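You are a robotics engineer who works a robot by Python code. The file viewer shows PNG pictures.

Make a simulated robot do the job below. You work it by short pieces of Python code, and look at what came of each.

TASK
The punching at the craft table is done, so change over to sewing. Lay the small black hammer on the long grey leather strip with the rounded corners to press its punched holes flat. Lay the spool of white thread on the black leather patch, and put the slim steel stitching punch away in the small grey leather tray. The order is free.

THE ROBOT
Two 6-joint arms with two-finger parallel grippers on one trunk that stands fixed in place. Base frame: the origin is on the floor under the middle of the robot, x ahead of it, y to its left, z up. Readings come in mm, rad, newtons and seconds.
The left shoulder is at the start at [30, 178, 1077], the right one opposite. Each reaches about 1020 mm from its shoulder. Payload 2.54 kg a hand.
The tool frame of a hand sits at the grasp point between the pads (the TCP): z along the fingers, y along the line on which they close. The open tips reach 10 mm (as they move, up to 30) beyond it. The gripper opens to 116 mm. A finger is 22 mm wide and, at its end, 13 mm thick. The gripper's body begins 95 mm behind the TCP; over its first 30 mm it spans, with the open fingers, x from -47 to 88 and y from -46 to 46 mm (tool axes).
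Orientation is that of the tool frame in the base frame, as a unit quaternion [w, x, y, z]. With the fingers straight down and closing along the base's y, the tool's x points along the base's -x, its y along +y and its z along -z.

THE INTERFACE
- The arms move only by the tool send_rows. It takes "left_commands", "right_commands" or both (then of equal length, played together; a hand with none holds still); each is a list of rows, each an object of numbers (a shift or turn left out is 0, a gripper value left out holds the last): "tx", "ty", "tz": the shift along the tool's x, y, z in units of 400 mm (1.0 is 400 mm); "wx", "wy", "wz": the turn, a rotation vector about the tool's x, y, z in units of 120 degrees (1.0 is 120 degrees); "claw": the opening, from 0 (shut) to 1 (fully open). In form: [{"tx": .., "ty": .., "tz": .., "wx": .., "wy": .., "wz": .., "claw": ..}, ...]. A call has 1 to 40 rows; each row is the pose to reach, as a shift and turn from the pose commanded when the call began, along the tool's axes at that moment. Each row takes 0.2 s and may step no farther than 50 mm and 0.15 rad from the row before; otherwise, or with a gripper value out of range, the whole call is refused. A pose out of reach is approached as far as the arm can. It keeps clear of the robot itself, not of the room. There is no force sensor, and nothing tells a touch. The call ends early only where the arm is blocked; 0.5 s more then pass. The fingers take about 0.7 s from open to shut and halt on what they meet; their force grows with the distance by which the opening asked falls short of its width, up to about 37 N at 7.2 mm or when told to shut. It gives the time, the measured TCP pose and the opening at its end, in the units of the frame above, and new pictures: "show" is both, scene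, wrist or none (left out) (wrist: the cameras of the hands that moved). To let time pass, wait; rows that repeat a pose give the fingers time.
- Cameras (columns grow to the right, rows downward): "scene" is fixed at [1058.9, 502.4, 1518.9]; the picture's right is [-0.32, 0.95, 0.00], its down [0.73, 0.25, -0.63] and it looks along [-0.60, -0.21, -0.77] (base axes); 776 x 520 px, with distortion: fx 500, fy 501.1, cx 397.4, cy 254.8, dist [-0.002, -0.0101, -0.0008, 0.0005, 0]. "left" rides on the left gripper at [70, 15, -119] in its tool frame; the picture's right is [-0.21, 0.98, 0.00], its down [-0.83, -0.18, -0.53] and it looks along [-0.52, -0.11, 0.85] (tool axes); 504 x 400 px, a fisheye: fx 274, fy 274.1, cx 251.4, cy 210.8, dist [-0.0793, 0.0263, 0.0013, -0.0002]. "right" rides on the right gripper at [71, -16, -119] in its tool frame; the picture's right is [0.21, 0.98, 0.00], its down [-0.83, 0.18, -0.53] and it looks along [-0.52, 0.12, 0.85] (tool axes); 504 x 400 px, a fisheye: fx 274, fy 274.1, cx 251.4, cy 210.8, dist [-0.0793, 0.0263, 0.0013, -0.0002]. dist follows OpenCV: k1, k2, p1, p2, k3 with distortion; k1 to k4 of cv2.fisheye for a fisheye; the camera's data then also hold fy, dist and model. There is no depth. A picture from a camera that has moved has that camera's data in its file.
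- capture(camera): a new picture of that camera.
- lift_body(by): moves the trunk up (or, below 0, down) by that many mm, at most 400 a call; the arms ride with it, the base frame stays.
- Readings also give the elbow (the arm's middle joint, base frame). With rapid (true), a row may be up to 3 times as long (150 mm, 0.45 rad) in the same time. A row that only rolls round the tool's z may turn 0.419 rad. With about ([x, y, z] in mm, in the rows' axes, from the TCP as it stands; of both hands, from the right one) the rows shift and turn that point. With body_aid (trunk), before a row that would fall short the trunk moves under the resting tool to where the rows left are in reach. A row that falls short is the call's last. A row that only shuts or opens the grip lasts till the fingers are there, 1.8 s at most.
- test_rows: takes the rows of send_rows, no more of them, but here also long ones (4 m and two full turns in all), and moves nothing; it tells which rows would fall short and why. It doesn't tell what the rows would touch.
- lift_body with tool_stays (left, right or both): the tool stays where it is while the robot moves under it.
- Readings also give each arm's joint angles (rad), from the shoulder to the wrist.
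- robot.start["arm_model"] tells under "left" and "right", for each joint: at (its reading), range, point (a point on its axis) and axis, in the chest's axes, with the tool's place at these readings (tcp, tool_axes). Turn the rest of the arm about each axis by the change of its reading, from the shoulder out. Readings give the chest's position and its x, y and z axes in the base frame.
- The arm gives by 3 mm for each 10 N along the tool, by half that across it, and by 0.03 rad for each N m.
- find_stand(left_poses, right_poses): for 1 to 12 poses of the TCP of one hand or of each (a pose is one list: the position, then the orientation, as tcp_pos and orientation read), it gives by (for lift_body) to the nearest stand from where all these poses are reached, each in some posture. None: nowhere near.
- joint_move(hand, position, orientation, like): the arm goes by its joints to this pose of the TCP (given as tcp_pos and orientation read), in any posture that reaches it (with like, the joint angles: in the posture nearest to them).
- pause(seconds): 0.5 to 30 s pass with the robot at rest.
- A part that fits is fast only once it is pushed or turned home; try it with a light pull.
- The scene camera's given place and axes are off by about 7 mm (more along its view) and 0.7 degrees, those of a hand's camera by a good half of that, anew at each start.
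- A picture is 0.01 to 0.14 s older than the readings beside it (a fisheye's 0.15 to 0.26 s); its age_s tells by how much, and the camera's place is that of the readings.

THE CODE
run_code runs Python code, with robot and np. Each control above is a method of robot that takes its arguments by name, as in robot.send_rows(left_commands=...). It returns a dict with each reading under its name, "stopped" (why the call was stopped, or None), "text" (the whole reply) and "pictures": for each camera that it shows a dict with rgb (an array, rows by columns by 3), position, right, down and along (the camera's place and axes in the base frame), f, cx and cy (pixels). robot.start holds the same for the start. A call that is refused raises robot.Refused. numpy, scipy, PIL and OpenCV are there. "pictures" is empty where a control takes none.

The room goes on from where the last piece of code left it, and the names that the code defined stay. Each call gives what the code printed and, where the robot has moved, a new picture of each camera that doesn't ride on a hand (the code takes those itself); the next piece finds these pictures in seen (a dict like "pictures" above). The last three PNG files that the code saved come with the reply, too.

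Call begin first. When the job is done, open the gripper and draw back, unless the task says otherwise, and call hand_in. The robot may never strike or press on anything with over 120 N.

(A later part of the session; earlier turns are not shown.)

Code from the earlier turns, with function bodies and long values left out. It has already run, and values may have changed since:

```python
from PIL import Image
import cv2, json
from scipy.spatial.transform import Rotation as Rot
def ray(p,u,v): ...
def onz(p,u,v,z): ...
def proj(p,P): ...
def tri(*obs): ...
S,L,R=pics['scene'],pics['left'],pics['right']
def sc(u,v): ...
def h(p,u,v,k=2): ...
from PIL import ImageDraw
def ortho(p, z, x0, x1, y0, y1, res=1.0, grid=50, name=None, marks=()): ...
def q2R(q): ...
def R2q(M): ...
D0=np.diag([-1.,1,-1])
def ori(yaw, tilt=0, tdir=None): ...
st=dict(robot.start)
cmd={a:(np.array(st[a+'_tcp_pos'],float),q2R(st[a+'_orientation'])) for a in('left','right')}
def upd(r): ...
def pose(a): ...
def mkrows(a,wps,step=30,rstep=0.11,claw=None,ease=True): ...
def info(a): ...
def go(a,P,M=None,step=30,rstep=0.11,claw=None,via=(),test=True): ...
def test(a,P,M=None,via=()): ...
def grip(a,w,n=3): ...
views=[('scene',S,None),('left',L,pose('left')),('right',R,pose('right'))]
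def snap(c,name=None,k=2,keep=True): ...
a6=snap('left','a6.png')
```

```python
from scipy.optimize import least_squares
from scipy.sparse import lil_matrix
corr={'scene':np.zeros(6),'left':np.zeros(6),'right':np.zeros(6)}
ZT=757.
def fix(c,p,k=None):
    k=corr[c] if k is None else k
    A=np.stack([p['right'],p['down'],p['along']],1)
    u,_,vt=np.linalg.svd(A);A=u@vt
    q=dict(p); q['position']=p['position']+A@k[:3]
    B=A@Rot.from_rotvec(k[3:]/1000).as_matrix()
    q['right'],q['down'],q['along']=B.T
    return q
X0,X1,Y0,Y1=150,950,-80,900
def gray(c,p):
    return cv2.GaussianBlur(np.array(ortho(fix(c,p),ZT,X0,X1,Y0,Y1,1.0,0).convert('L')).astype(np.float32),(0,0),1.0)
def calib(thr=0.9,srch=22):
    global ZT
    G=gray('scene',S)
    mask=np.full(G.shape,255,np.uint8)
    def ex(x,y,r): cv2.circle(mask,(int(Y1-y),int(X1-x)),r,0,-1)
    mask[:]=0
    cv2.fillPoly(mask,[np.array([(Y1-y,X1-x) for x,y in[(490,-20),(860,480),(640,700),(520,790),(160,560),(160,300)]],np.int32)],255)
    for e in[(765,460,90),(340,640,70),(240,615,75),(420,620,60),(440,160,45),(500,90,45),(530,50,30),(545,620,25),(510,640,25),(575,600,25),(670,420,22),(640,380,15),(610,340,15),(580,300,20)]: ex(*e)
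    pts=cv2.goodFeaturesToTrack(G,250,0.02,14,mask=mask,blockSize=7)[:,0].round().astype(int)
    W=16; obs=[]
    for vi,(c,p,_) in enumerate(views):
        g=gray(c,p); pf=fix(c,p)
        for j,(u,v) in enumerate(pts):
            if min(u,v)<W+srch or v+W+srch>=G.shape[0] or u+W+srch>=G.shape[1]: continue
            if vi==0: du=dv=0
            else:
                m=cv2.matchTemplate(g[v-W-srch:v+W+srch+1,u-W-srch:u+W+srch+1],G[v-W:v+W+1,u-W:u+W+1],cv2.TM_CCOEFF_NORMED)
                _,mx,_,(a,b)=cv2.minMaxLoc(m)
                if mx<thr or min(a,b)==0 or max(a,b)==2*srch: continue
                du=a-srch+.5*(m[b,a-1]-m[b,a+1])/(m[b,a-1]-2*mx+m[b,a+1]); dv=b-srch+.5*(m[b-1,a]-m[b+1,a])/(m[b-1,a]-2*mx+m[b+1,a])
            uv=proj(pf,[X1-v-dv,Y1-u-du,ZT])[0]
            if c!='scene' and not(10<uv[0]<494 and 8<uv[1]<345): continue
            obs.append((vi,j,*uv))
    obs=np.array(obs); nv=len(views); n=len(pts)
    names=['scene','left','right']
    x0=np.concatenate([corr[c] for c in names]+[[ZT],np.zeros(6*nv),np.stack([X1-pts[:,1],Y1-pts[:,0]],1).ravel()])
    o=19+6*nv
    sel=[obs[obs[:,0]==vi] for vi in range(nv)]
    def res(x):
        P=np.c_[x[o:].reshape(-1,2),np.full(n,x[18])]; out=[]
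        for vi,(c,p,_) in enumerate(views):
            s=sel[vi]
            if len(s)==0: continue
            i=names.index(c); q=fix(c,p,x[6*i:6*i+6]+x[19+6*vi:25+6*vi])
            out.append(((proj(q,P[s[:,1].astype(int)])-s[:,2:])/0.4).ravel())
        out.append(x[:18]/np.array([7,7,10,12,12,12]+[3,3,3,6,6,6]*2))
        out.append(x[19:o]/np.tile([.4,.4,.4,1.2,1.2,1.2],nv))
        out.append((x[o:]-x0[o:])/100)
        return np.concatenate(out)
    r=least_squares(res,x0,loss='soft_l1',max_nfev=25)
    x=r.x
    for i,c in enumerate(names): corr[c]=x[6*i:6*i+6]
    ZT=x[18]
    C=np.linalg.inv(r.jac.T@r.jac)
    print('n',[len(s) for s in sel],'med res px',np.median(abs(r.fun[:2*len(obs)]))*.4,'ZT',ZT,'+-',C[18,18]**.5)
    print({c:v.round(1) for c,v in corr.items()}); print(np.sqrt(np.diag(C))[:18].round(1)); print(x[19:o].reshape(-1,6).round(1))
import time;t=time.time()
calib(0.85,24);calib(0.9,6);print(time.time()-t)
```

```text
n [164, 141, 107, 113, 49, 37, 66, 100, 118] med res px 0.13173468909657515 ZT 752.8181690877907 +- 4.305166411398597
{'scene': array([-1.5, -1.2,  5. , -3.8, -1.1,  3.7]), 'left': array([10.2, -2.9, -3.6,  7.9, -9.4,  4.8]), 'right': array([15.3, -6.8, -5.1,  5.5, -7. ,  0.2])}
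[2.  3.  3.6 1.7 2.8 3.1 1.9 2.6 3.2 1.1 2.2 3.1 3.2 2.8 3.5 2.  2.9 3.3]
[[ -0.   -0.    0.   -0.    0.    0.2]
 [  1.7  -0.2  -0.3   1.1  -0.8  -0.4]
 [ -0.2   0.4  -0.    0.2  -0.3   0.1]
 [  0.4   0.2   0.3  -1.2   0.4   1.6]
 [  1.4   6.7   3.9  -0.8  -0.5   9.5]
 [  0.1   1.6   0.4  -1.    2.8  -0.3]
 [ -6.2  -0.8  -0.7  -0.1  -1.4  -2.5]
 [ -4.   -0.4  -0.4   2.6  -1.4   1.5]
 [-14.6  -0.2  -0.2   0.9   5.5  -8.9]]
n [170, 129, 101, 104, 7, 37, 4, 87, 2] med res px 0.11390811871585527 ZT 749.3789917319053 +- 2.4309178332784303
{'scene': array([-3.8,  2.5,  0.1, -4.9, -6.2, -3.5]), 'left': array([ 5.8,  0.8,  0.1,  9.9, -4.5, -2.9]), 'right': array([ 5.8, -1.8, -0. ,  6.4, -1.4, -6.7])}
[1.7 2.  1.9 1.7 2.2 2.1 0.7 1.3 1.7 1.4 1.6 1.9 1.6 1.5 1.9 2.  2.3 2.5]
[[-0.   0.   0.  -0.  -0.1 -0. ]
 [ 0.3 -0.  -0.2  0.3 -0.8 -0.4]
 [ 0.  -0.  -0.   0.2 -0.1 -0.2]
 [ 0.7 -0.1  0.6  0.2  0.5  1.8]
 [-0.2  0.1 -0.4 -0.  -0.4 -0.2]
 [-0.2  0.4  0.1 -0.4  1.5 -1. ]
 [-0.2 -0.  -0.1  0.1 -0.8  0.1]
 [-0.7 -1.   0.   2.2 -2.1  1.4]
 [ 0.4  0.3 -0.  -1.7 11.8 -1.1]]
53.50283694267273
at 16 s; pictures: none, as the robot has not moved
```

```python
r=robot.pause(seconds=0.6); upd(r); info('left')
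b6=snap('left',keep=False)
print({k:v for k,v in a6.items() if k!='rgb'});print({k:v for k,v in b6.items() if k!='rgb'})
g1=cv2.cvtColor(a6['rgb'],cv2.COLOR_RGB2GRAY);g2=cv2.cvtColor(b6['rgb'],cv2.COLOR_RGB2GRAY)
f=cv2.goodFeaturesToTrack(g1[:300],30,0.05,20)
f2,s_,e_=cv2.calcOpticalFlowPyrLK(g1,g2,f,None)
print(np.c_[f[:,0],(f2-f)[:,0]].round(1))
```

```text
left t 16.5 pos [518.3 478.8 921.6] err [-1.7 -1.2  1.6] rerr [0. 0. 0.] w 116.1 j [0.552, 0.625, 0.0, 2.204, 0.0, 1.567, -2.3] stop None
{'position': array([ 545.6,  545.2, 1040.9]), 'right': array([ 9.233e-01, -3.842e-01, -4.000e-04]), 'down': array([-0.3251, -0.7817,  0.5323]), 'along': array([-0.2048, -0.4913, -0.8466]), 'f': 274.0, 'cx': 251.4, 'cy': 210.8, 'fy': 274.1, 'dist': array([-0.0793,  0.0263,  0.0013, -0.0002]), 'model': 'fisheye', 'age_s': 0.188}
{'position': array([ 546. ,  545.3, 1040.7]), 'right': array([ 0.9234, -0.3839, -0.002 ]), 'down': array([-0.3238, -0.7815,  0.5333]), 'along': array([-0.2063, -0.4918, -0.8459]), 'f': 274.0, 'cx': 251.4, 'cy': 210.8, 'fy': 274.1, 'dist': array([-0.0793,  0.0263,  0.0013, -0.0002]), 'model': 'fisheye', 'age_s': 0.187}
[[ 3.73e+02  2.16e+02 -0.00e+00  1.00e-01]
 [ 3.13e+02  9.00e+01  1.00e-01 -1.60e+00]
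 [ 2.50e+02  5.20e+01 -4.00e-01 -1.10e+00]
 [ 1.60e+01  1.52e+02  1.20e+00  8.00e-01]
 [ 3.55e+02  3.10e+01 -5.00e-01 -2.00e+00]
 [ 2.33e+02  1.40e+01 -8.00e-01 -7.00e-01]
 [ 3.37e+02  2.00e+02  1.20e+00 -1.60e+00]
 [ 4.89e+02  4.70e+01 -6.00e-01 -9.00e-01]
 [ 3.35e+02  1.42e+02  8.00e-01 -1.70e+00]
 [ 2.74e+02  1.60e+01 -9.00e-01 -1.30e+00]
 [ 4.73e+02  7.00e+01  5.00e-01 -2.90e+00]
 [ 1.41e+02  2.56e+02  1.40e+00  4.00e-01]
 [ 3.97e+02  1.37e+02  8.00e-01 -2.10e+00]
 [ 3.90e+01  2.40e+01 -3.00e-01  6.00e-01]
 [ 1.45e+02  2.01e+02  2.00e-01 -3.00e-01]
 [ 4.51e+02  4.00e+01  1.00e-01 -3.00e+00]
 [ 3.24e+02  6.00e+00 -7.00e-01 -1.70e+00]
 [ 4.11e+02  1.93e+02  1.00e-01  1.00e-01]
 [ 8.50e+01  2.61e+02  1.00e-01 -1.00e-01]
 [ 3.88e+02  2.44e+02  3.00e-01  3.00e-01]
 [ 4.25e+02  3.00e+00 -5.00e-01 -2.80e+00]
 [ 2.38e+02  1.56e+02  9.00e-01 -1.10e+00]
 [ 2.05e+02  2.72e+02  1.90e+00 -5.00e-01]
 [ 3.04e+02  1.49e+02  8.00e-01 -1.60e+00]
 [ 1.78e+02  1.74e+02  1.00e+00 -7.00e-01]
 [ 3.60e+02  5.30e+01 -1.00e-01 -2.00e+00]
 [ 1.88e+02  9.00e+00 -9.00e-01 -3.00e-01]
 [ 3.78e+02  1.60e+01 -5.00e-01 -2.20e+00]
 [ 1.49e+02  4.20e+01 -4.00e-01  1.00e-01]
 [ 3.02e+02  2.60e+02  1.80e+00 -1.10e+00]]
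at 17 s; pictures: scene
```

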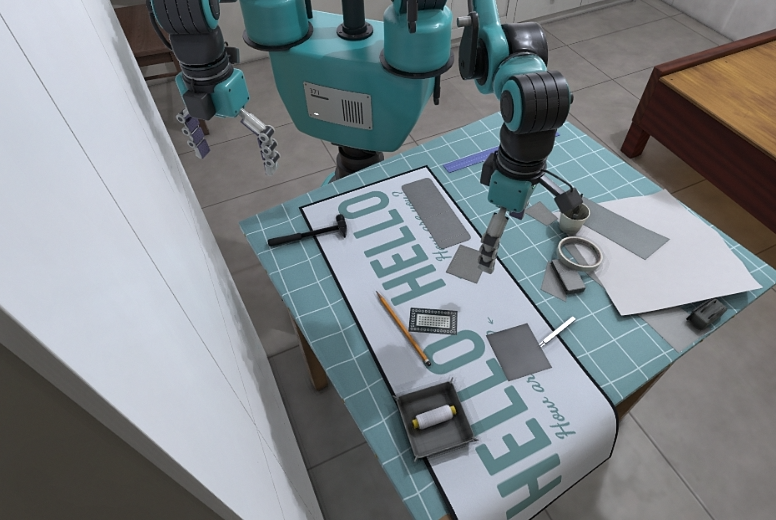

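```python
del views[3:]
def look(c,name=None,k=2,keep=True):
    upd(robot.pause(seconds=0.7)); return snap(c,name,k,keep)
a6=look('left')
go('left',[530,610,890],ori(-31)); a5=look('left')
go('left',[700,500,900],ori(-45,10,21)); a4=look('left')
go('left',[680,440,920],ori(30,10,21)); a3=look('left')
go('left',[560,560,900],ori(60)); a2=look('left')
go('left',[480,460,860],ori(110)); a7=look('left')
go('left',[480,540,850],ori(0)); a1=look('left','a1.png')
for c in corr: corr[c]=np.zeros(6)
ZT=755.
calib(0.85,24);calib(0.9,8)
```

```text
left t 20.1 pos [528.3 608.4 893.1] err [-1.7 -1.6  3.1] rerr [-0.006  0.002 -0.002] w 116.1 j [0.716, 0.876, 0.0, 2.089, 0.003, 1.571, -1.257] stop None
left t 22.9 pos [698.7 499.8 903.5] err [-1.3 -0.2  3.5] rerr [-0.002  0.001 -0.002] w 116.1 j [0.452, 0.984, 0.0, 1.958, 0.017, 1.395, -1.241] stop None
left t 26.8 pos [679.4 440.  921.9] err [-0.6  0.   1.9] rerr [-0.001 -0.005  0.   ] w 116.1 j [0.386, 0.831, 0.0, 2.042, 0.005, 1.389, 0.14] stop None
left t 29.6 pos [559.4 559.2 902.2] err [-0.6 -0.8  2.2] rerr [0. 0. 0.] w 116.1 j [0.625, 0.843, 0.0, 2.086, 0.0, 1.567, 0.422] stop None
left t 32.5 pos [479.3 459.6 860.8] err [-0.7 -0.4  0.8] rerr [ 0.002 -0.004  0.004] w 116.1 j [0.56, 0.651, 0.0, 2.436, 0.0, 1.564, 1.363] stop None
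left t 37.5 pos [479.3 540.9 853.2] err [-0.7  0.9  3.2] rerr [ 0.    -0.002  0.004] w 116.1 j [0.681, 0.761, 0.0, 2.361, 0.002, 1.567, -0.677] stop None
n [161, 139, 106, 118, 105, 61, 37, 46, 75, 88] med res px 0.13837763210906928 ZT 753.7663806062712 +- 2.6594484748147695
{'scene': array([-8.1, -0.7,  2.6, -4.8, -3.9, -0.5]), 'left': array([ 3.3,  2.4, -1.2,  7.9, -6.9,  0.8]), 'right': array([ 7.3, -1.5, -3.1,  6. , -3.6, -3.7])}
[1.7 2.1 1.8 1.7 2.2 2.2 0.4 1.4 1.9 0.8 1.3 1.9 4.  1.4 2.2 1.9 2.3 2.5]
[[-0.   0.   0.  -0.  -0.1 -0.1]
 [ 1.   0.   0.1 -0.3 -0.8 -1.5]
 [-1.8 -0.  -0.   0.  -0.4 -0.4]
 [-0.5  0.3 -0.1 -0.6  0.1 -2.1]
 [-0.5  0.2  1.2  1.1  1.4 -0.9]
 [ 0.1  0.2 -0.  -1.5 -0.4 -0. ]
 [-0.7 -0.1  0.   0.5 -0.7  0.5]
 [ 0.4 -0.3  0.5 -0.   1.7  1.1]
 [-0.5 -0.  -0.2 -0.2  0.2  2.2]
 [ 0.5  0.1 -0.7  1.3 -0.7  0.4]]
n [170, 132, 99, 115, 97, 57, 38, 49, 73, 82] med res px 0.13032512006834907 ZT 749.5393645345194 +- 2.2546822320514344
{'scene': array([-6.1,  2.6,  2.7, -4.2, -6.8, -3.7]), 'left': array([ 3. ,  0.5,  1.3,  8.3, -4.7, -2.1]), 'right': array([ 4. , -2.3, -0.2,  5.4, -2.6, -7.6])}
[1.6 1.8 1.7 1.6 2.  2.  0.4 1.2 1.6 0.9 1.2 1.7 1.3 1.4 1.8 2.  2.3 2.4]
[[-0.   0.   0.  -0.  -0.1 -0. ]
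 [ 0.2  0.1 -0.  -0.2 -0.7 -1.8]
 [ 0.  -0.  -0.   0.2 -0.1 -0.2]
 [-0.4  0.6 -0.1 -0.3 -0.4 -2.5]
 [-0.2  0.1  1.1  2.6  0.6 -1.2]
 [ 0.3 -0.  -0.2 -0.7 -0.4 -0.1]
 [-0.6 -0.   0.1  0.2  0.   1. ]
 [ 1.  -0.2  0.7 -0.2  2.   0.9]
 [-0.3 -0.6 -0.1 -2.   0.4  2.4]
 [ 0.6  0.1 -0.7  2.9 -0.9  0.4]]
at 38 s; pictures: scene, a1.png
```

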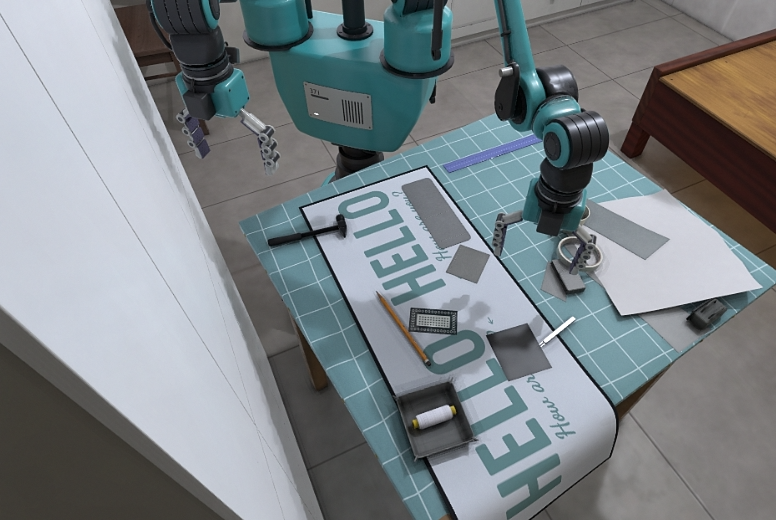

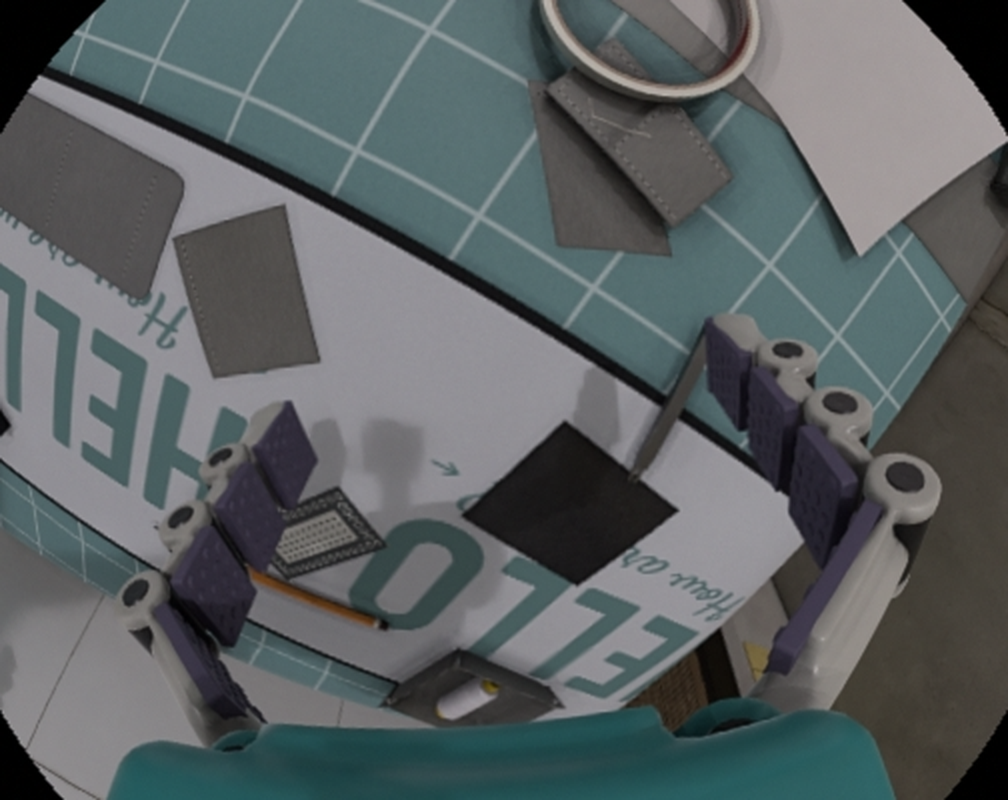

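```python
go('left',[520,480,890],ori(0,30,180)); look('left')
go('left',[560,480,890],ori(0,25,0)); look('left')
go('left',[540,480,890],ori(-20,30,-90)); look('left')
go('left',[540,480,890],ori(0,30,90)); look('left')
go('left',[560,480,900],ori(20))
fing={}
for w in (116,60,40,20,0):
    grip('left',w,4); upd(robot.pause(seconds=.5))
    fing[w]=(snap('left',keep=False),snap('scene',keep=False),pose('left'),st['left_width'])
uv=proj(fix('scene',S),pose('left')[0])[0];print(uv)
u,v=map(int,uv)
Image.fromarray(np.hstack([cv2.resize(fing[w][1]['rgb'][v-80:v+40,u-70:u+70],None,fx=3,fy=3,interpolation=cv2.INTER_CUBIC) for w in (116,60,20,0)])).save('f1.png')
Image.fromarray(np.vstack([np.hstack([cv2.resize(fing[w][0]['rgb'][100:370,100:420],None,fx=2,fy=2,interpolation=cv2.INTER_CUBIC) for w in ws]) for ws in[(60,40),(20,0)]])).save('f2.png')
```

```text
left t 40.1 pos [519.3 481.5 890.8] err [-0.7  1.5  0.8] rerr [ 0.005 -0.024 -0.005] w 116.1 j [0.461, 0.967, 0.0, 2.107, -0.246, 2.007, -0.518] stop None
left t 43.2 pos [558.2 479.6 891.6] err [-1.8 -0.4  1.6] rerr [ 0.002 -0.005 -0.002] w 116.1 j [0.618, 0.614, 0.0, 2.435, 0.267, 1.211, -0.668] stop None
left t 46.2 pos [540.1 479.9 892.4] err [ 0.1 -0.1  2.4] rerr [-0.003 -0.002 -0.   ] w 116.1 j [0.696, 0.934, 0.0, 2.149, 0.421, 1.892, -0.977] stop None
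left t 49.6 pos [539.9 479.6 891.9] err [-0.1 -0.4  1.9] rerr [-0.002 -0.002 -0.001] w 116.1 j [0.339, 0.67, 0.0, 2.423, -0.497, 1.4, -0.291] stop None
left t 52.3 pos [558.9 480.  902.7] err [-1.1  0.   2.7] rerr [0.004 0.001 0.001] w 116.1 j [0.518, 0.737, 0.0, 2.183, -0.002, 1.566, -0.169] stop None
left t 53.2 pos [559.1 480.2 902.6] err [-0.9  0.2  2.6] rerr [0.002 0.002 0.001] w 116.1 j [0.518, 0.737, 0.0, 2.182, -0.002, 1.566, -0.169] stop None
left t 55.1 pos [559.7 479.9 902.3] err [-0.3 -0.1  2.3] rerr [0.002 0.002 0.001] w 60.1 j [0.52, 0.738, 0.0, 2.18, -0.002, 1.569, -0.169] stop None
left t 57.0 pos [559.4 479.7 902. ] err [-0.6 -0.3  2. ] rerr [ 0.    -0.002  0.001] w 40.3 j [0.52, 0.737, 0.0, 2.183, 0.0, 1.566, -0.169] stop None
left t 58.9 pos [559.8 479.4 901.9] err [-0.2 -0.6  1.9] rerr [ 0.    -0.002  0.001] w 20.7 j [0.52, 0.737, 0.0, 2.183, 0.002, 1.566, -0.169] stop None
left t 60.6 pos [559.8 480.  901.9] err [-0.2  0.   1.9] rerr [-0.002 -0.     0.001] w 0.3 j [0.52, 0.738, 0.0, 2.182, 0.002, 1.567, -0.171] stop None
[495.2504618  264.07008657]
at 61 s; pictures: scene, f1.png, f2.png
```

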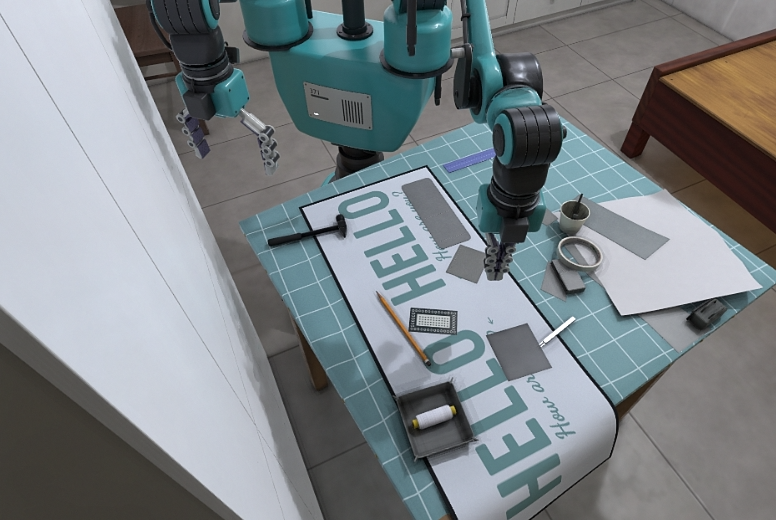

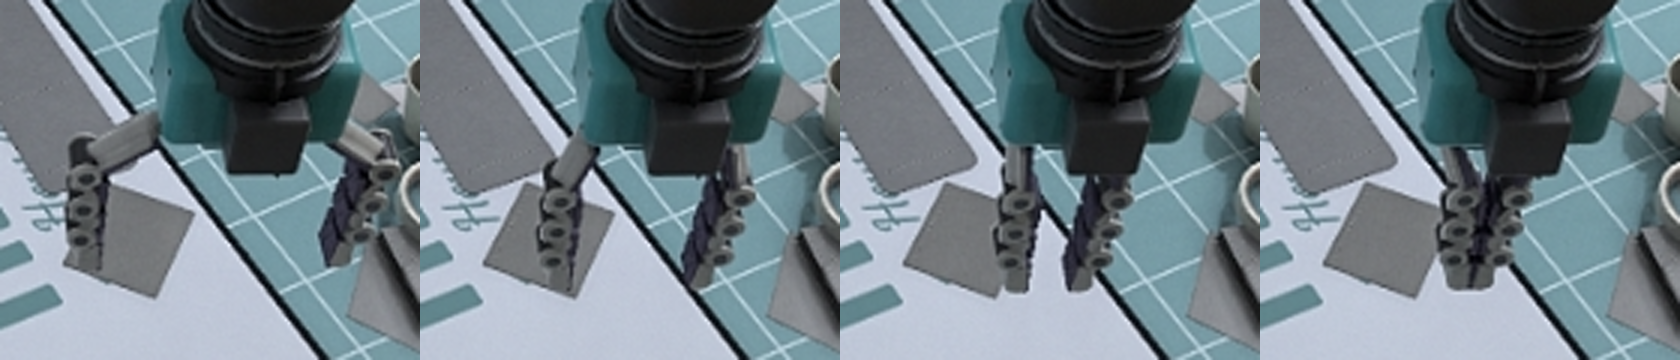

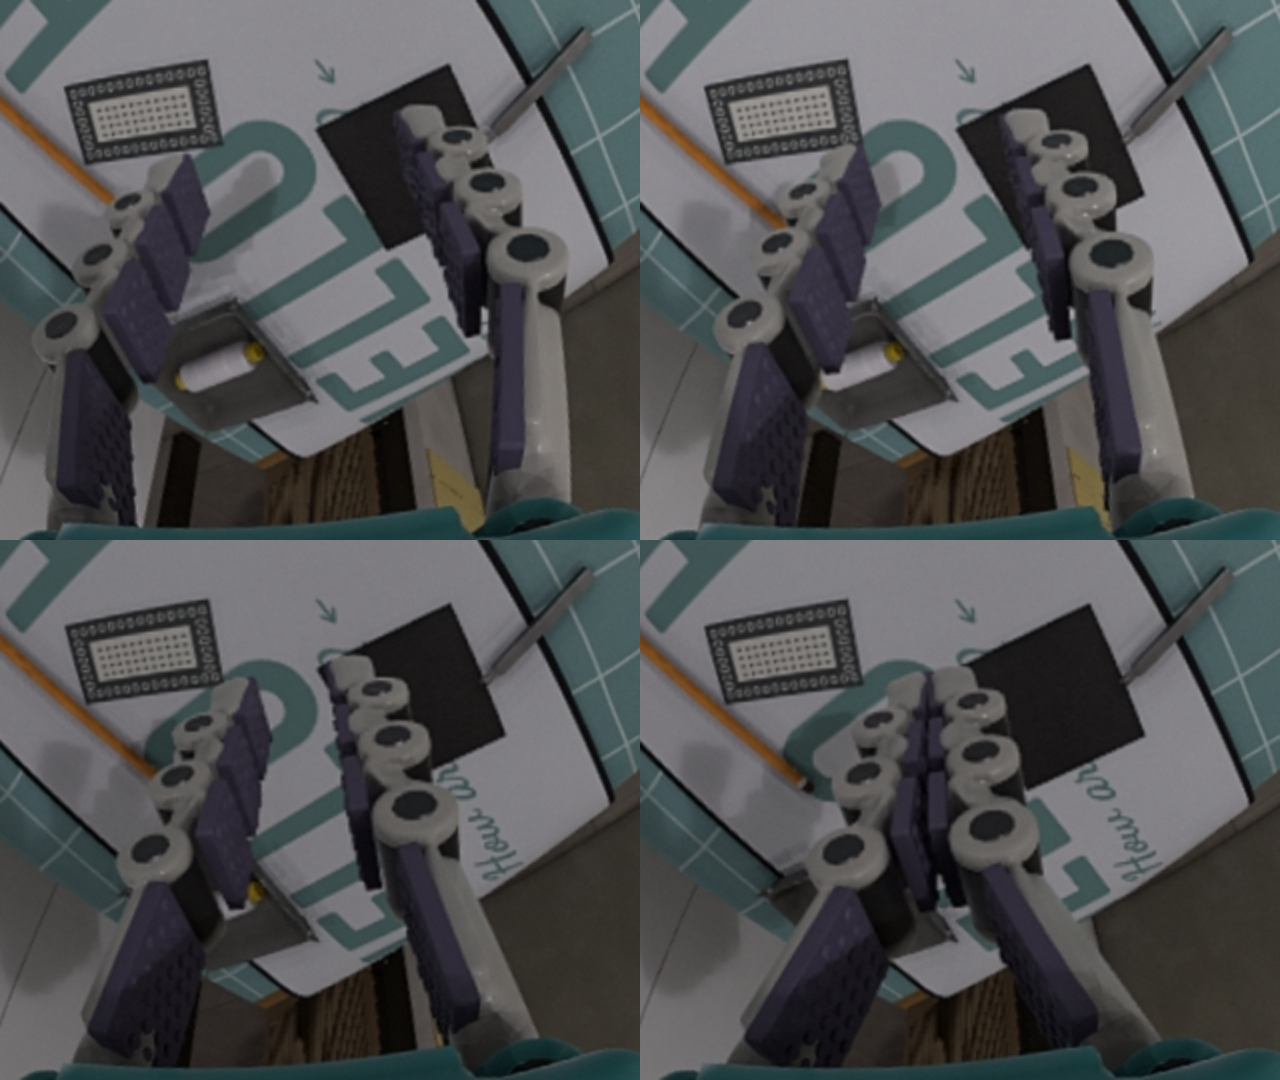

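```python
_ls=least_squares
class _R: pass
def least_squares(f,x0,loss=None,max_nfev=None):
    x=x0.copy(); 
    for it in range(7):
        r=f(x)
        if it in(0,3):
            J=np.stack([(f(x+1e-2*e)-r)/1e-2 for e in np.eye(len(x))],1)
        nobs=len(r)-len(x)+1
        w=np.ones(len(r)); w[:nobs]=1/np.sqrt(1+(r[:nobs]/ (3 if it<2 else 1.2))**2)
        Jw=J*w[:,None]; x=x-np.linalg.solve(Jw.T@Jw,Jw.T@(r*w))
    o=_R();o.x=x;o.fun=f(x);o.jac=Jw;return o
calib(0.9,8)
def tooltip(w,u,v,xt=11):
    p=fix('left',fing[w][0]);P,M=fing[w][2]
    o,d=ray(p,u,v);o=M.T@(o-P);d=M.T@d
    return (o+d*(xt-o[0])/d[0]).round(1)
f2=lambda u,v:(100+((u%640)+.5)/2-.5,100+((v%540)+.5)/2-.5)
for w,a,b in[(116,(144,200),(353,159)),(60,f2(186,154),f2(397,110)),(40,f2(852,144),f2(1003,113)),(20,f2(251,677),f2(322,660)),(0,f2(926,672),f2(930,671))]:
    print(w,[ (tooltip(w,*a,xt),tooltip(w,*b,xt)) for xt in (9,11)])
```

```text
n [170, 127, 100, 114, 100, 58, 38, 49, 73, 83, 119, 62, 89, 63] med res px 0.11267741613069404 ZT 751.8643600993471 +- 0.5428293629094192
{'scene': array([-5.9,  1.4,  2.3, -4.3, -6.7, -2.4]), 'left': array([ 3.3,  1.5,  0.2,  8.5, -5.5, -1.6]), 'right': array([ 3.8, -1.8, -0.9,  6. , -1.1, -4.6])}
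[1.2 1.1 1.2 1.5 1.7 1.6 0.2 0.3 0.4 0.6 0.7 0.9 1.  0.9 0.9 1.8 2.  1.8]
[[-0.   0.   0.  -0.  -0.1 -0. ]
 [ 0.2  0.4  0.  -0.5 -0.3 -0.5]
 [ 0.1 -0.  -0.   0.2 -0.  -0.2]
 [-0.3  0.4 -0.5 -0.7 -0.4 -2. ]
 [-0.4  0.2  0.8  1.   1.  -0.7]
 [ 0.5  0.2 -0.5 -1.2 -0.7  0.4]
 [-0.5  0.2 -0.1 -0.3 -0.9  0.8]
 [ 0.5 -0.1  0.2 -0.4  1.7  0.7]
 [-0.6 -0.2 -0.4 -0.8 -0.9  2.1]
 [ 0.4 -0.1 -1.   0.5 -0.6  0.3]
 [-0.1 -0.5  0.7  2.2  0.9 -0.4]
 [ 0.  -0.6 -0.5  1.6 -0.6  1.4]
 [ 0.1 -0.5  0.6 -1.   0.3 -2.5]
 [ 0.2  0.5  0.5 -0.3  0.3  0.4]]
116 [(array([  9. , -62.1,  14. ]), array([ 9. , 61. , 13.3])), (array([ 11. , -59.4,   9.6]), array([11. , 59.6,  8.9]))]
60 [(array([  9. , -33.2,  34. ]), array([ 9. , 33.5, 35. ])), (array([ 11. , -31.5,  28.9]), array([11. , 33. , 29.9]))]
40 [(array([  9. , -24.3,  34.7]), array([ 9. , 23.4, 34.5])), (array([ 11. , -22.9,  29.5]), array([11. , 23.2, 29.3]))]
20 [(array([  9. , -11.5,  33.4]), array([ 9. , 10.7, 35.4])), (array([ 11. , -10.5,  28.3]), array([11. , 11. , 30.1]))]
0 [(array([ 9. , -0.7, 30.8]), array([ 9. ,  0.5, 30.9])), (array([11. , -0.1, 25.7]), array([11. ,  1.1, 25.8]))]
at 61 s; pictures: none, as the robot has not moved
```

```python
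F=lambda p:fix('left',p)
def cat(ims,name,cols=None):
    cols=cols or len(ims); w,h_=ims[0].size; rows=-(-len(ims)//cols)
    I=Image.new('RGB',(w*cols,h_*rows))
    for i,m in enumerate(ims): I.paste(m,((i%cols)*w,(i//cols)*h_))
    I.save(name)
def br(p,g=1.6):
    q=dict(p); q['rgb']=(255*(p['rgb']/255.)**(1/g)).astype(np.uint8); return q
FS=fix('scene',S)
cat([ortho(br(p),767,690,850,370,530,0.3,20) for p in (FS,F(a3),F(a4),F(a6))],'t.png',2)
cat([ortho(br(p),756,490,680,480,670,0.35,20) for p in (FS,F(a2),F(a5),F(a6))],'p.png',2)
def crop(p,u0,v0,u1,v1,k): return Image.fromarray(br(p)['rgb'][v0:v1,u0:u1]).resize(((u1-u0)*k,(v1-v0)*k),Image.BICUBIC)
cat([crop(a3,170,115,310,255,5),crop(a4,190,130,330,270,5),crop(S,370,350,510,490,5)],'c.png',3)
```

```text
at 61 s; pictures: t.png, p.png
```

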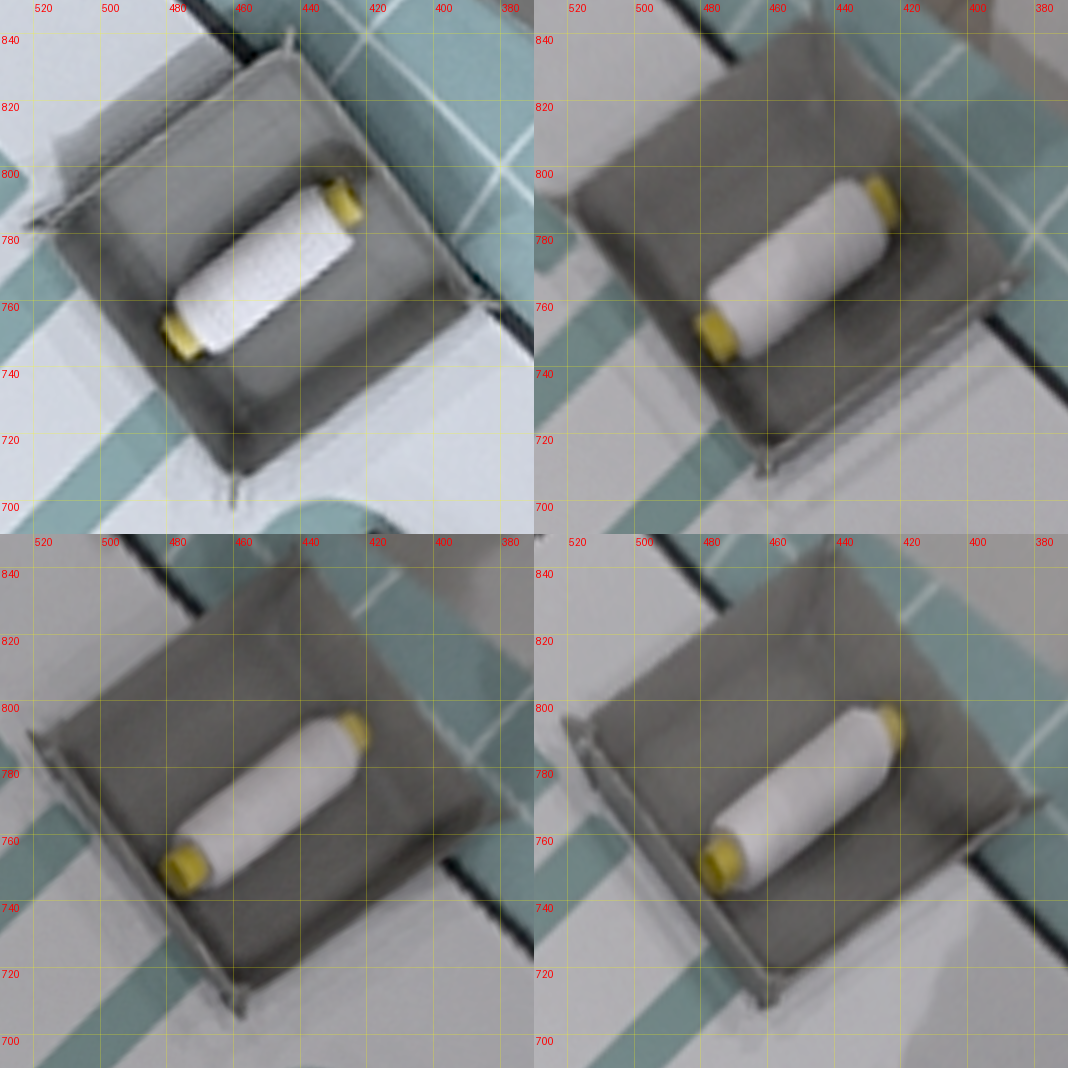

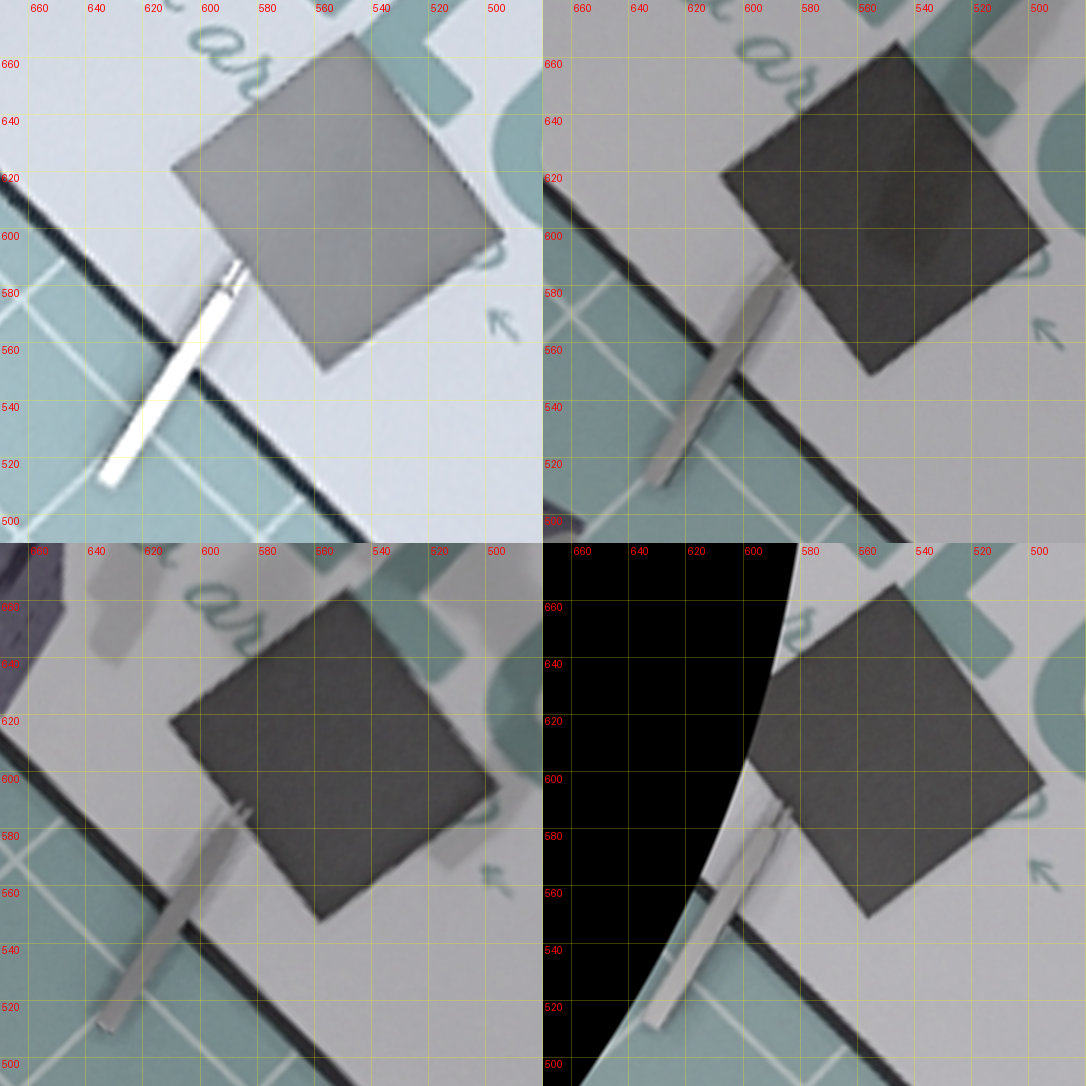

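```python
def oz(p,z,x1,y1,res,u,v):
    uv=proj(p,[x1-v*res,y1-u*res,z])[0]; return (p,uv[0],uv[1])
ps=(FS,F(a3),F(a4),F(a6))
def T(*uvs): return tri(*[oz(p,767,850,530,0.3,u%534,v%534) for p,(u,v) in zip(ps,uvs)])
print('rim near',T((235,478),(767,463),(238,1000),(768,995)))
print('rim left',T((45,222),(565,203),(45,742),(580,727)))
print('rim far',T((290,48),(817,22),(300,548),(836,545)))
print('rim right',T((478,298),(1008,283),(495,808),(1028,803)))
print('spool ends',T((181,337),(716,336),(185,867),(722,864)),T((344,202),(881,202),(352,731),(888,729)))
for t in (4,6,8,10,12):
    M=ori(-51,t,39); tip=np.array([770,451,760.]); P=tip-29.5*M[:,2]
    print(t,P.round()); test('left',P,M,via=[(P-80*M[:,2],M)])
```

```text
rim near (array([709.1, 460.1, 771.1]), [0.6, 0.7, 0.1, 1.0])
rim left (array([785.1, 517.2, 773.2]), [1.1, 1.2, 0.9, 1.2])
rim far (array([837.8, 443.6, 774.9]), [0.1, 1.7, 1.3, 1.1])
rim right (array([762.9, 387.3, 774.1]), [0.6, 2.4, 1.4, 1.2])
spool ends (array([749.2, 475. , 768.5]), [0.8, 0.8, 0.2, 1.0]) (array([789.5, 425.7, 768.6]), [1.3, 1.0, 0.6, 1.1])
4 [768. 450. 789.]
every row is in reach
6 [768. 449. 789.]
every row is in reach
8 [767. 448. 789.]
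every row is in reach
10 [766. 448. 789.]
every row is in reach
12 [765. 447. 789.]
every row is in reach
at 61 s; pictures: scene
```

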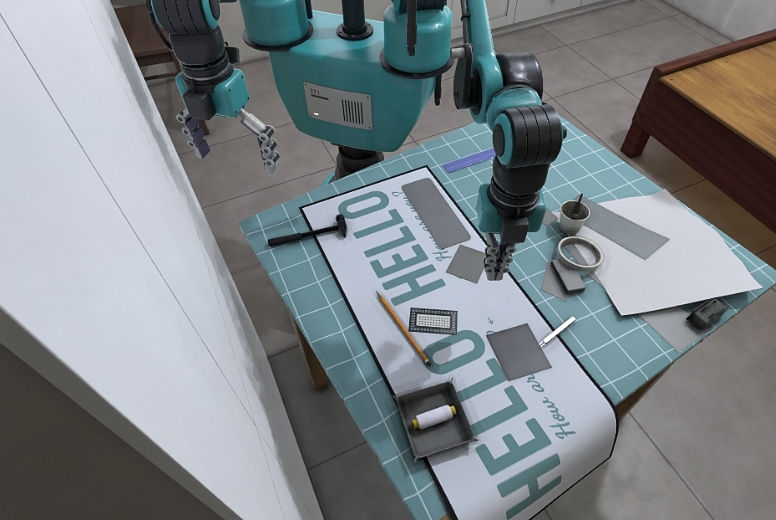

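```python
TL=29.5
Ms=ori(-51,8,39); sp=np.array([769.5,450.5,768.])
grip('left',36,3)
go('left',sp-(TL+35)*Ms[:,2],Ms,via=[([720,450,890],Ms)])
b1=look('left')
def over(p,pts,name,k=3,box=(100,60,420,340)):
    I=crop(p,*box,k); d=ImageDraw.Draw(I)
    for u,v in proj(p,pts):
        u=(u+.5-box[0])*k;v=(v+.5-box[1])*k; d.ellipse([u-2,v-2,u+2,v+2],fill=(255,0,0))
    I.save(name)
P,M=pose('left')
over(F(b1),[P+M@np.array([x,y,TL+dz]) for x in(-11,11) for y in(-31,-18,18,31) for dz in(0,40)]+[sp,[749.2,475,768.5],[789.5,425.7,768.6]],'b.png')
cat([ortho(br(F(b1)),768,690,850,370,530,0.25,20,marks=[sp])],'t.png')
print(st['chest position'])
```

```text
left t 62.1 pos [560.1 479.6 901.8] err [ 0.1 -0.4  1.8] rerr [-0.002  0.002  0.001] w 35.9 j [0.52, 0.74, 0.0, 2.182, 0.002, 1.569, -0.169] stop None
left t 66.0 pos [760.9 444.2 834.4] err [-1.6 -0.7  2.5] rerr [-0.001 -0.002  0.003] w 35.9 j [0.333, 1.237, 0.0, 1.922, -0.047, 1.435, -1.216] stop None
[3.5, 0.6, 1075.0]
at 67 s; pictures: scene, b.png, t.png
```

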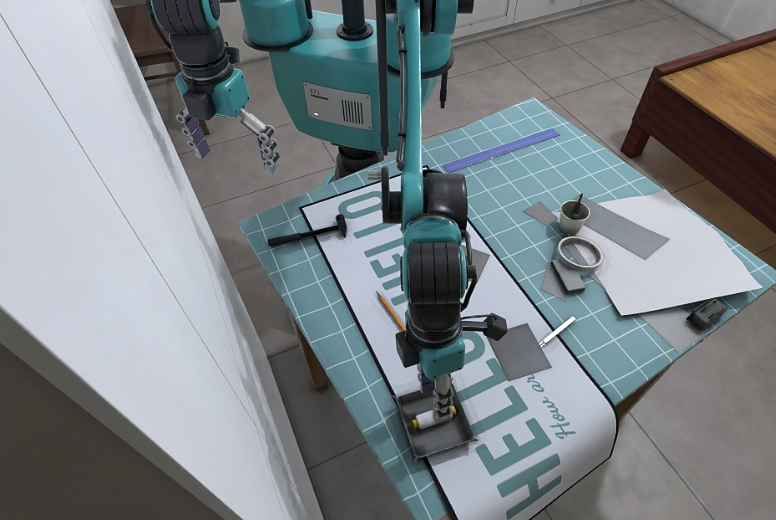

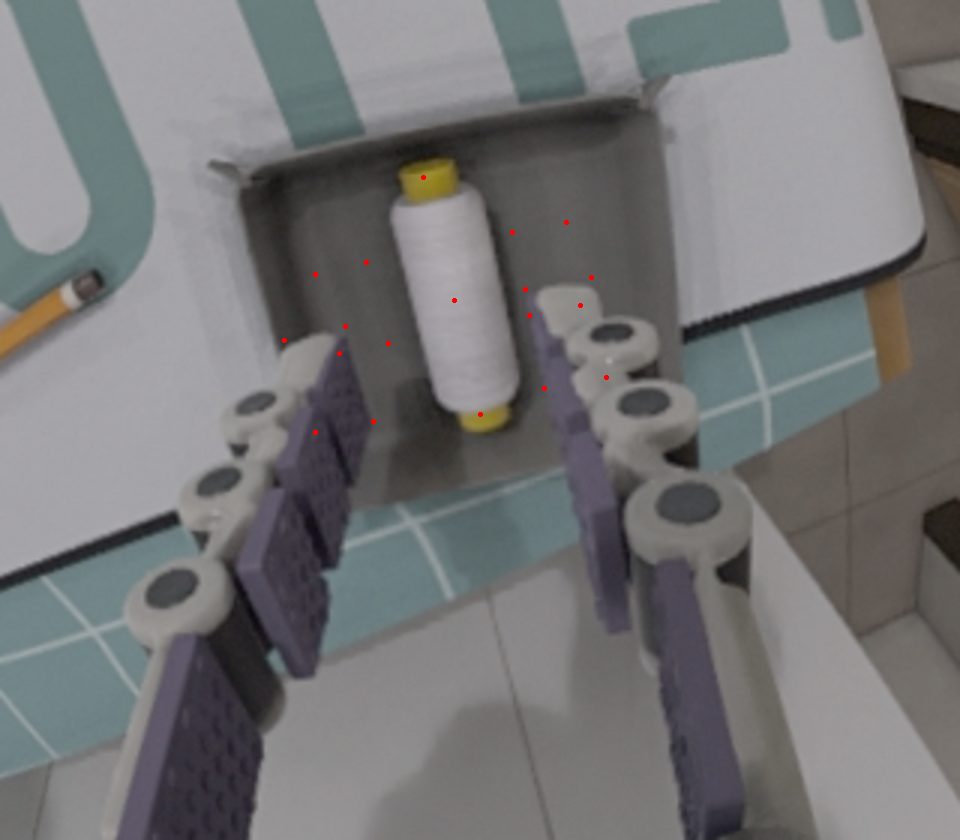

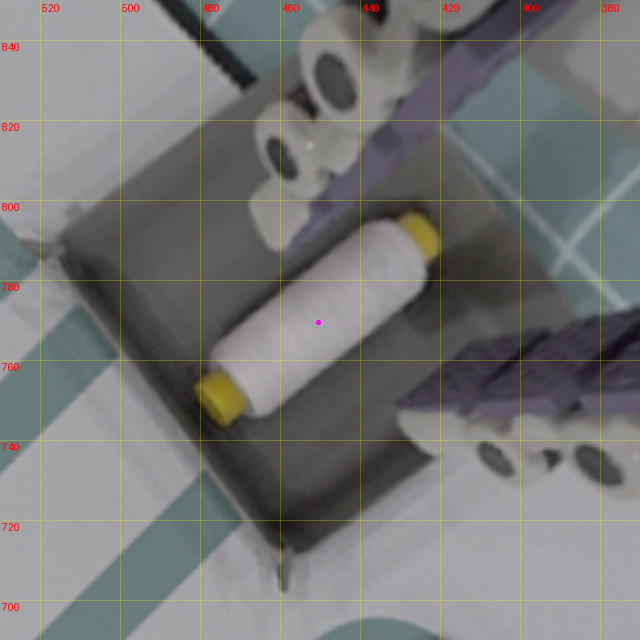

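```python
cmd['left']=(cmd['left'][0]+np.array([-.8,-.3,2.2]),cmd['left'][1])
sp=np.array([770.2,451,768.])
go('left',sp-(TL-6)*Ms[:,2],Ms,step=8)
b2=look('left'); info('left')
over(F(b2),[sp],'b.png')
s_=snap('scene',keep=False); crop(s_,370,350,510,490,6).save('c.png')
```

```text
left t 68.5 pos [767.5 448.6 791.2] err [-0.2 -0.3 -0.1] rerr [-0.001 -0.002  0.003] w 35.9 j [0.337, 1.34, 0.0, 1.944, -0.047, 1.433, -1.22] stop None
left t 69.2 pos [767.4 448.7 791.2] err [-0.3 -0.2 -0.1] rerr [ 0.001 -0.003  0.003] w 35.9 j [0.337, 1.34, 0.0, 1.944, -0.047, 1.433, -1.22] stop None
at 69 s; pictures: scene, b.png, c.png
```

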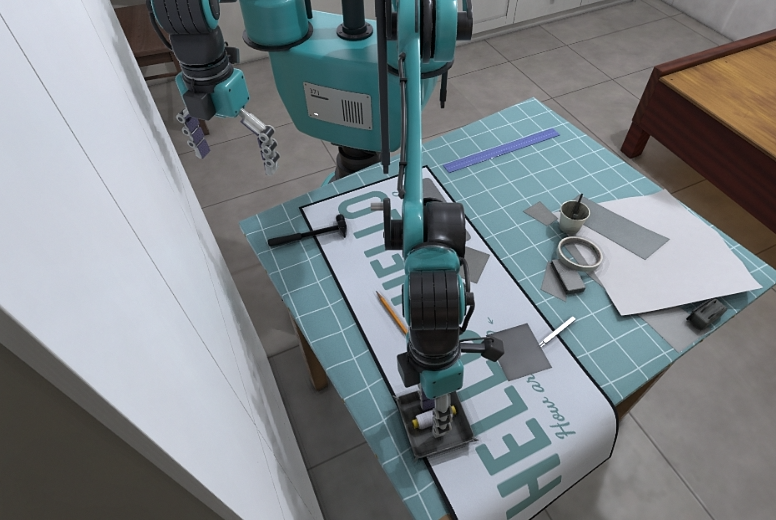

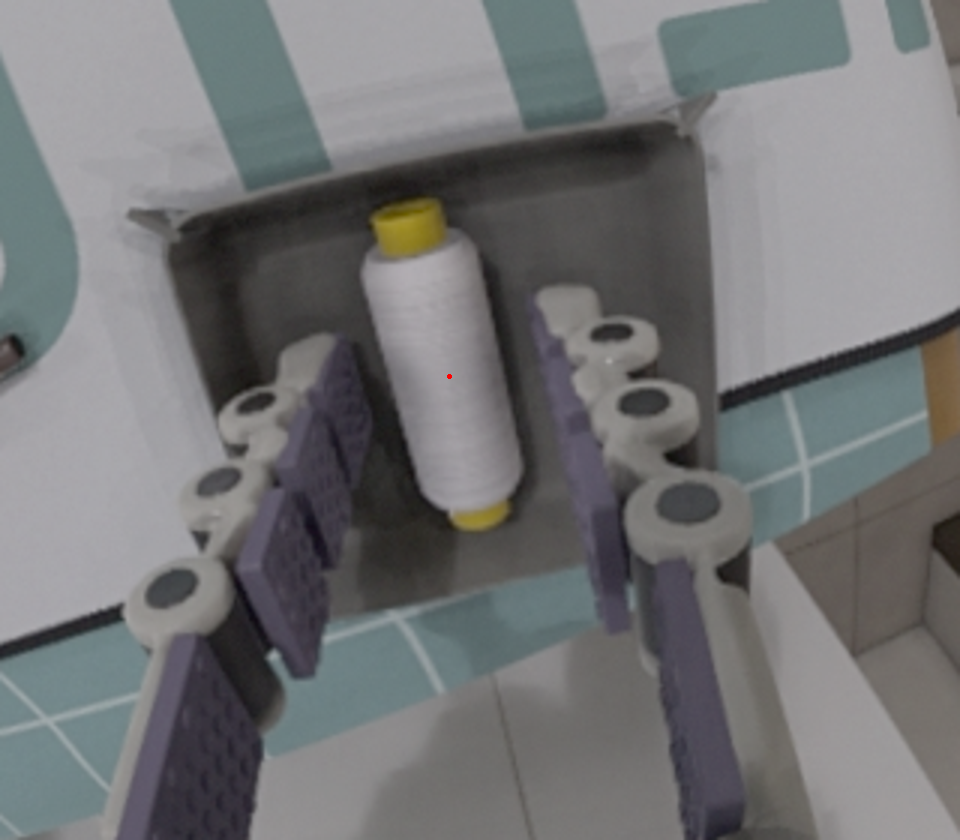

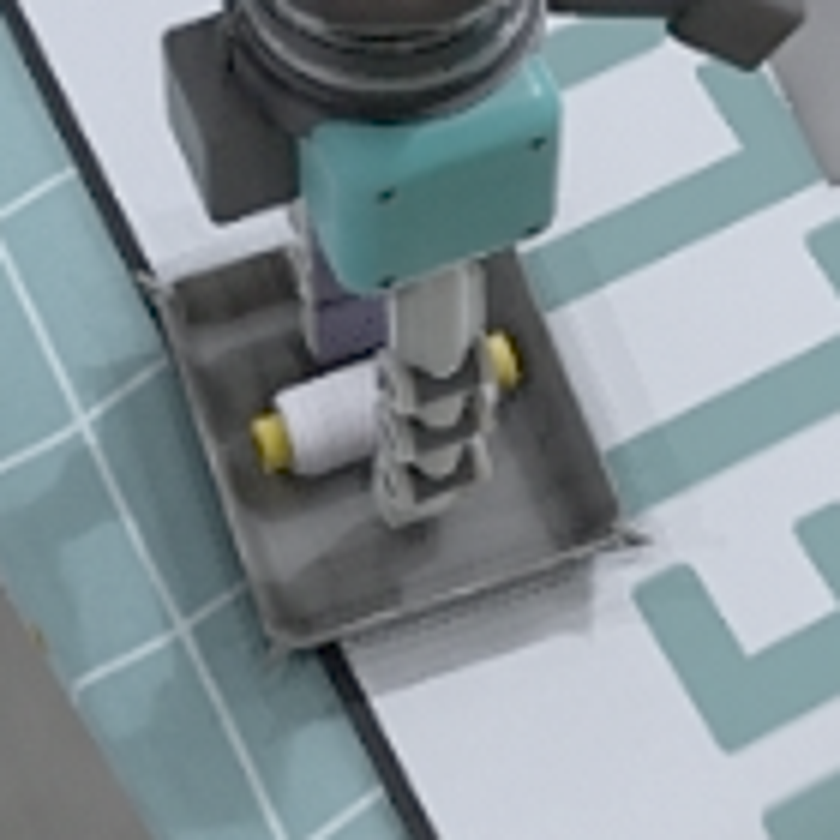

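```python
o3=lambda p,u,v:(F(p),100+(u+.5)/3-.5,60+(v+.5)/3-.5)
print(tri(o3(b1,428,178),o3(b2,409,228),(FS,370+500/6,350+360/6)))
go('left',sp-(TL-7.5)*Ms[:,2],Ms,step=8)
grip('left',27,2); grip('left',15,4)
Pg,Mg=pose('left')
b3=look('left'); over(F(b3),[sp],'b.png')
go('left',cmd['left'][0]+[0,0,40],None,step=10)
b4=look('left'); over(F(b4),[],'c.png'); info('left')
```

```text
(array([750.3, 475.5, 768.8]), [0.3, 0.7, 1.0])
left t 69.7 pos [768.2 448.7 790.7] err [ 0.4 -0.4  0.9] rerr [ 0.001 -0.003  0.003] w 35.9 j [0.337, 1.344, 0.0, 1.944, -0.047, 1.433, -1.22] stop None
left t 70.5 pos [768.6 448.3 790.3] err [ 0.8 -0.8  0.5] rerr [-0.001 -0.002  0.003] w 26.7 j [0.337, 1.347, 0.0, 1.943, -0.047, 1.433, -1.22] stop None
left t 72.0 pos [768.3 448.6 790.4] err [ 0.5 -0.5  0.6] rerr [-0.003 -0.001  0.003] w 21.2 j [0.339, 1.349, 0.0, 1.941, -0.045, 1.436, -1.22] stop None
left t 74.1 pos [768.3 450.1 829.2] err [ 0.5  1.  -0.6] rerr [-0.003 -0.001  0.003] w 21.2 j [0.339, 1.285, 0.0, 1.881, -0.045, 1.436, -1.222] stop None
Traceback (most recent call last):
  File "code16", line 8, in <module>
    b4=look('left'); over(F(b4),[],'c.png'); info('left')
                     ~~~~^^^^^^^^^^^^^^^^^^
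  File "code14", line 8, in over
    for u,v in proj(p,pts):
               ~~~~^^^^^^^
  File "code2", line 14, in proj
    P=np.atleast_2d(np.array(P,float))-p['position']
      ~~~~~~~~~~~~~~~~~~~~~~~~~~~~~~~~^~~~~~~~~~~~~~
ValueError: operands could not be broadcast together with shapes (1,0) (3,)
at 75 s; pictures: scene, b.png
```

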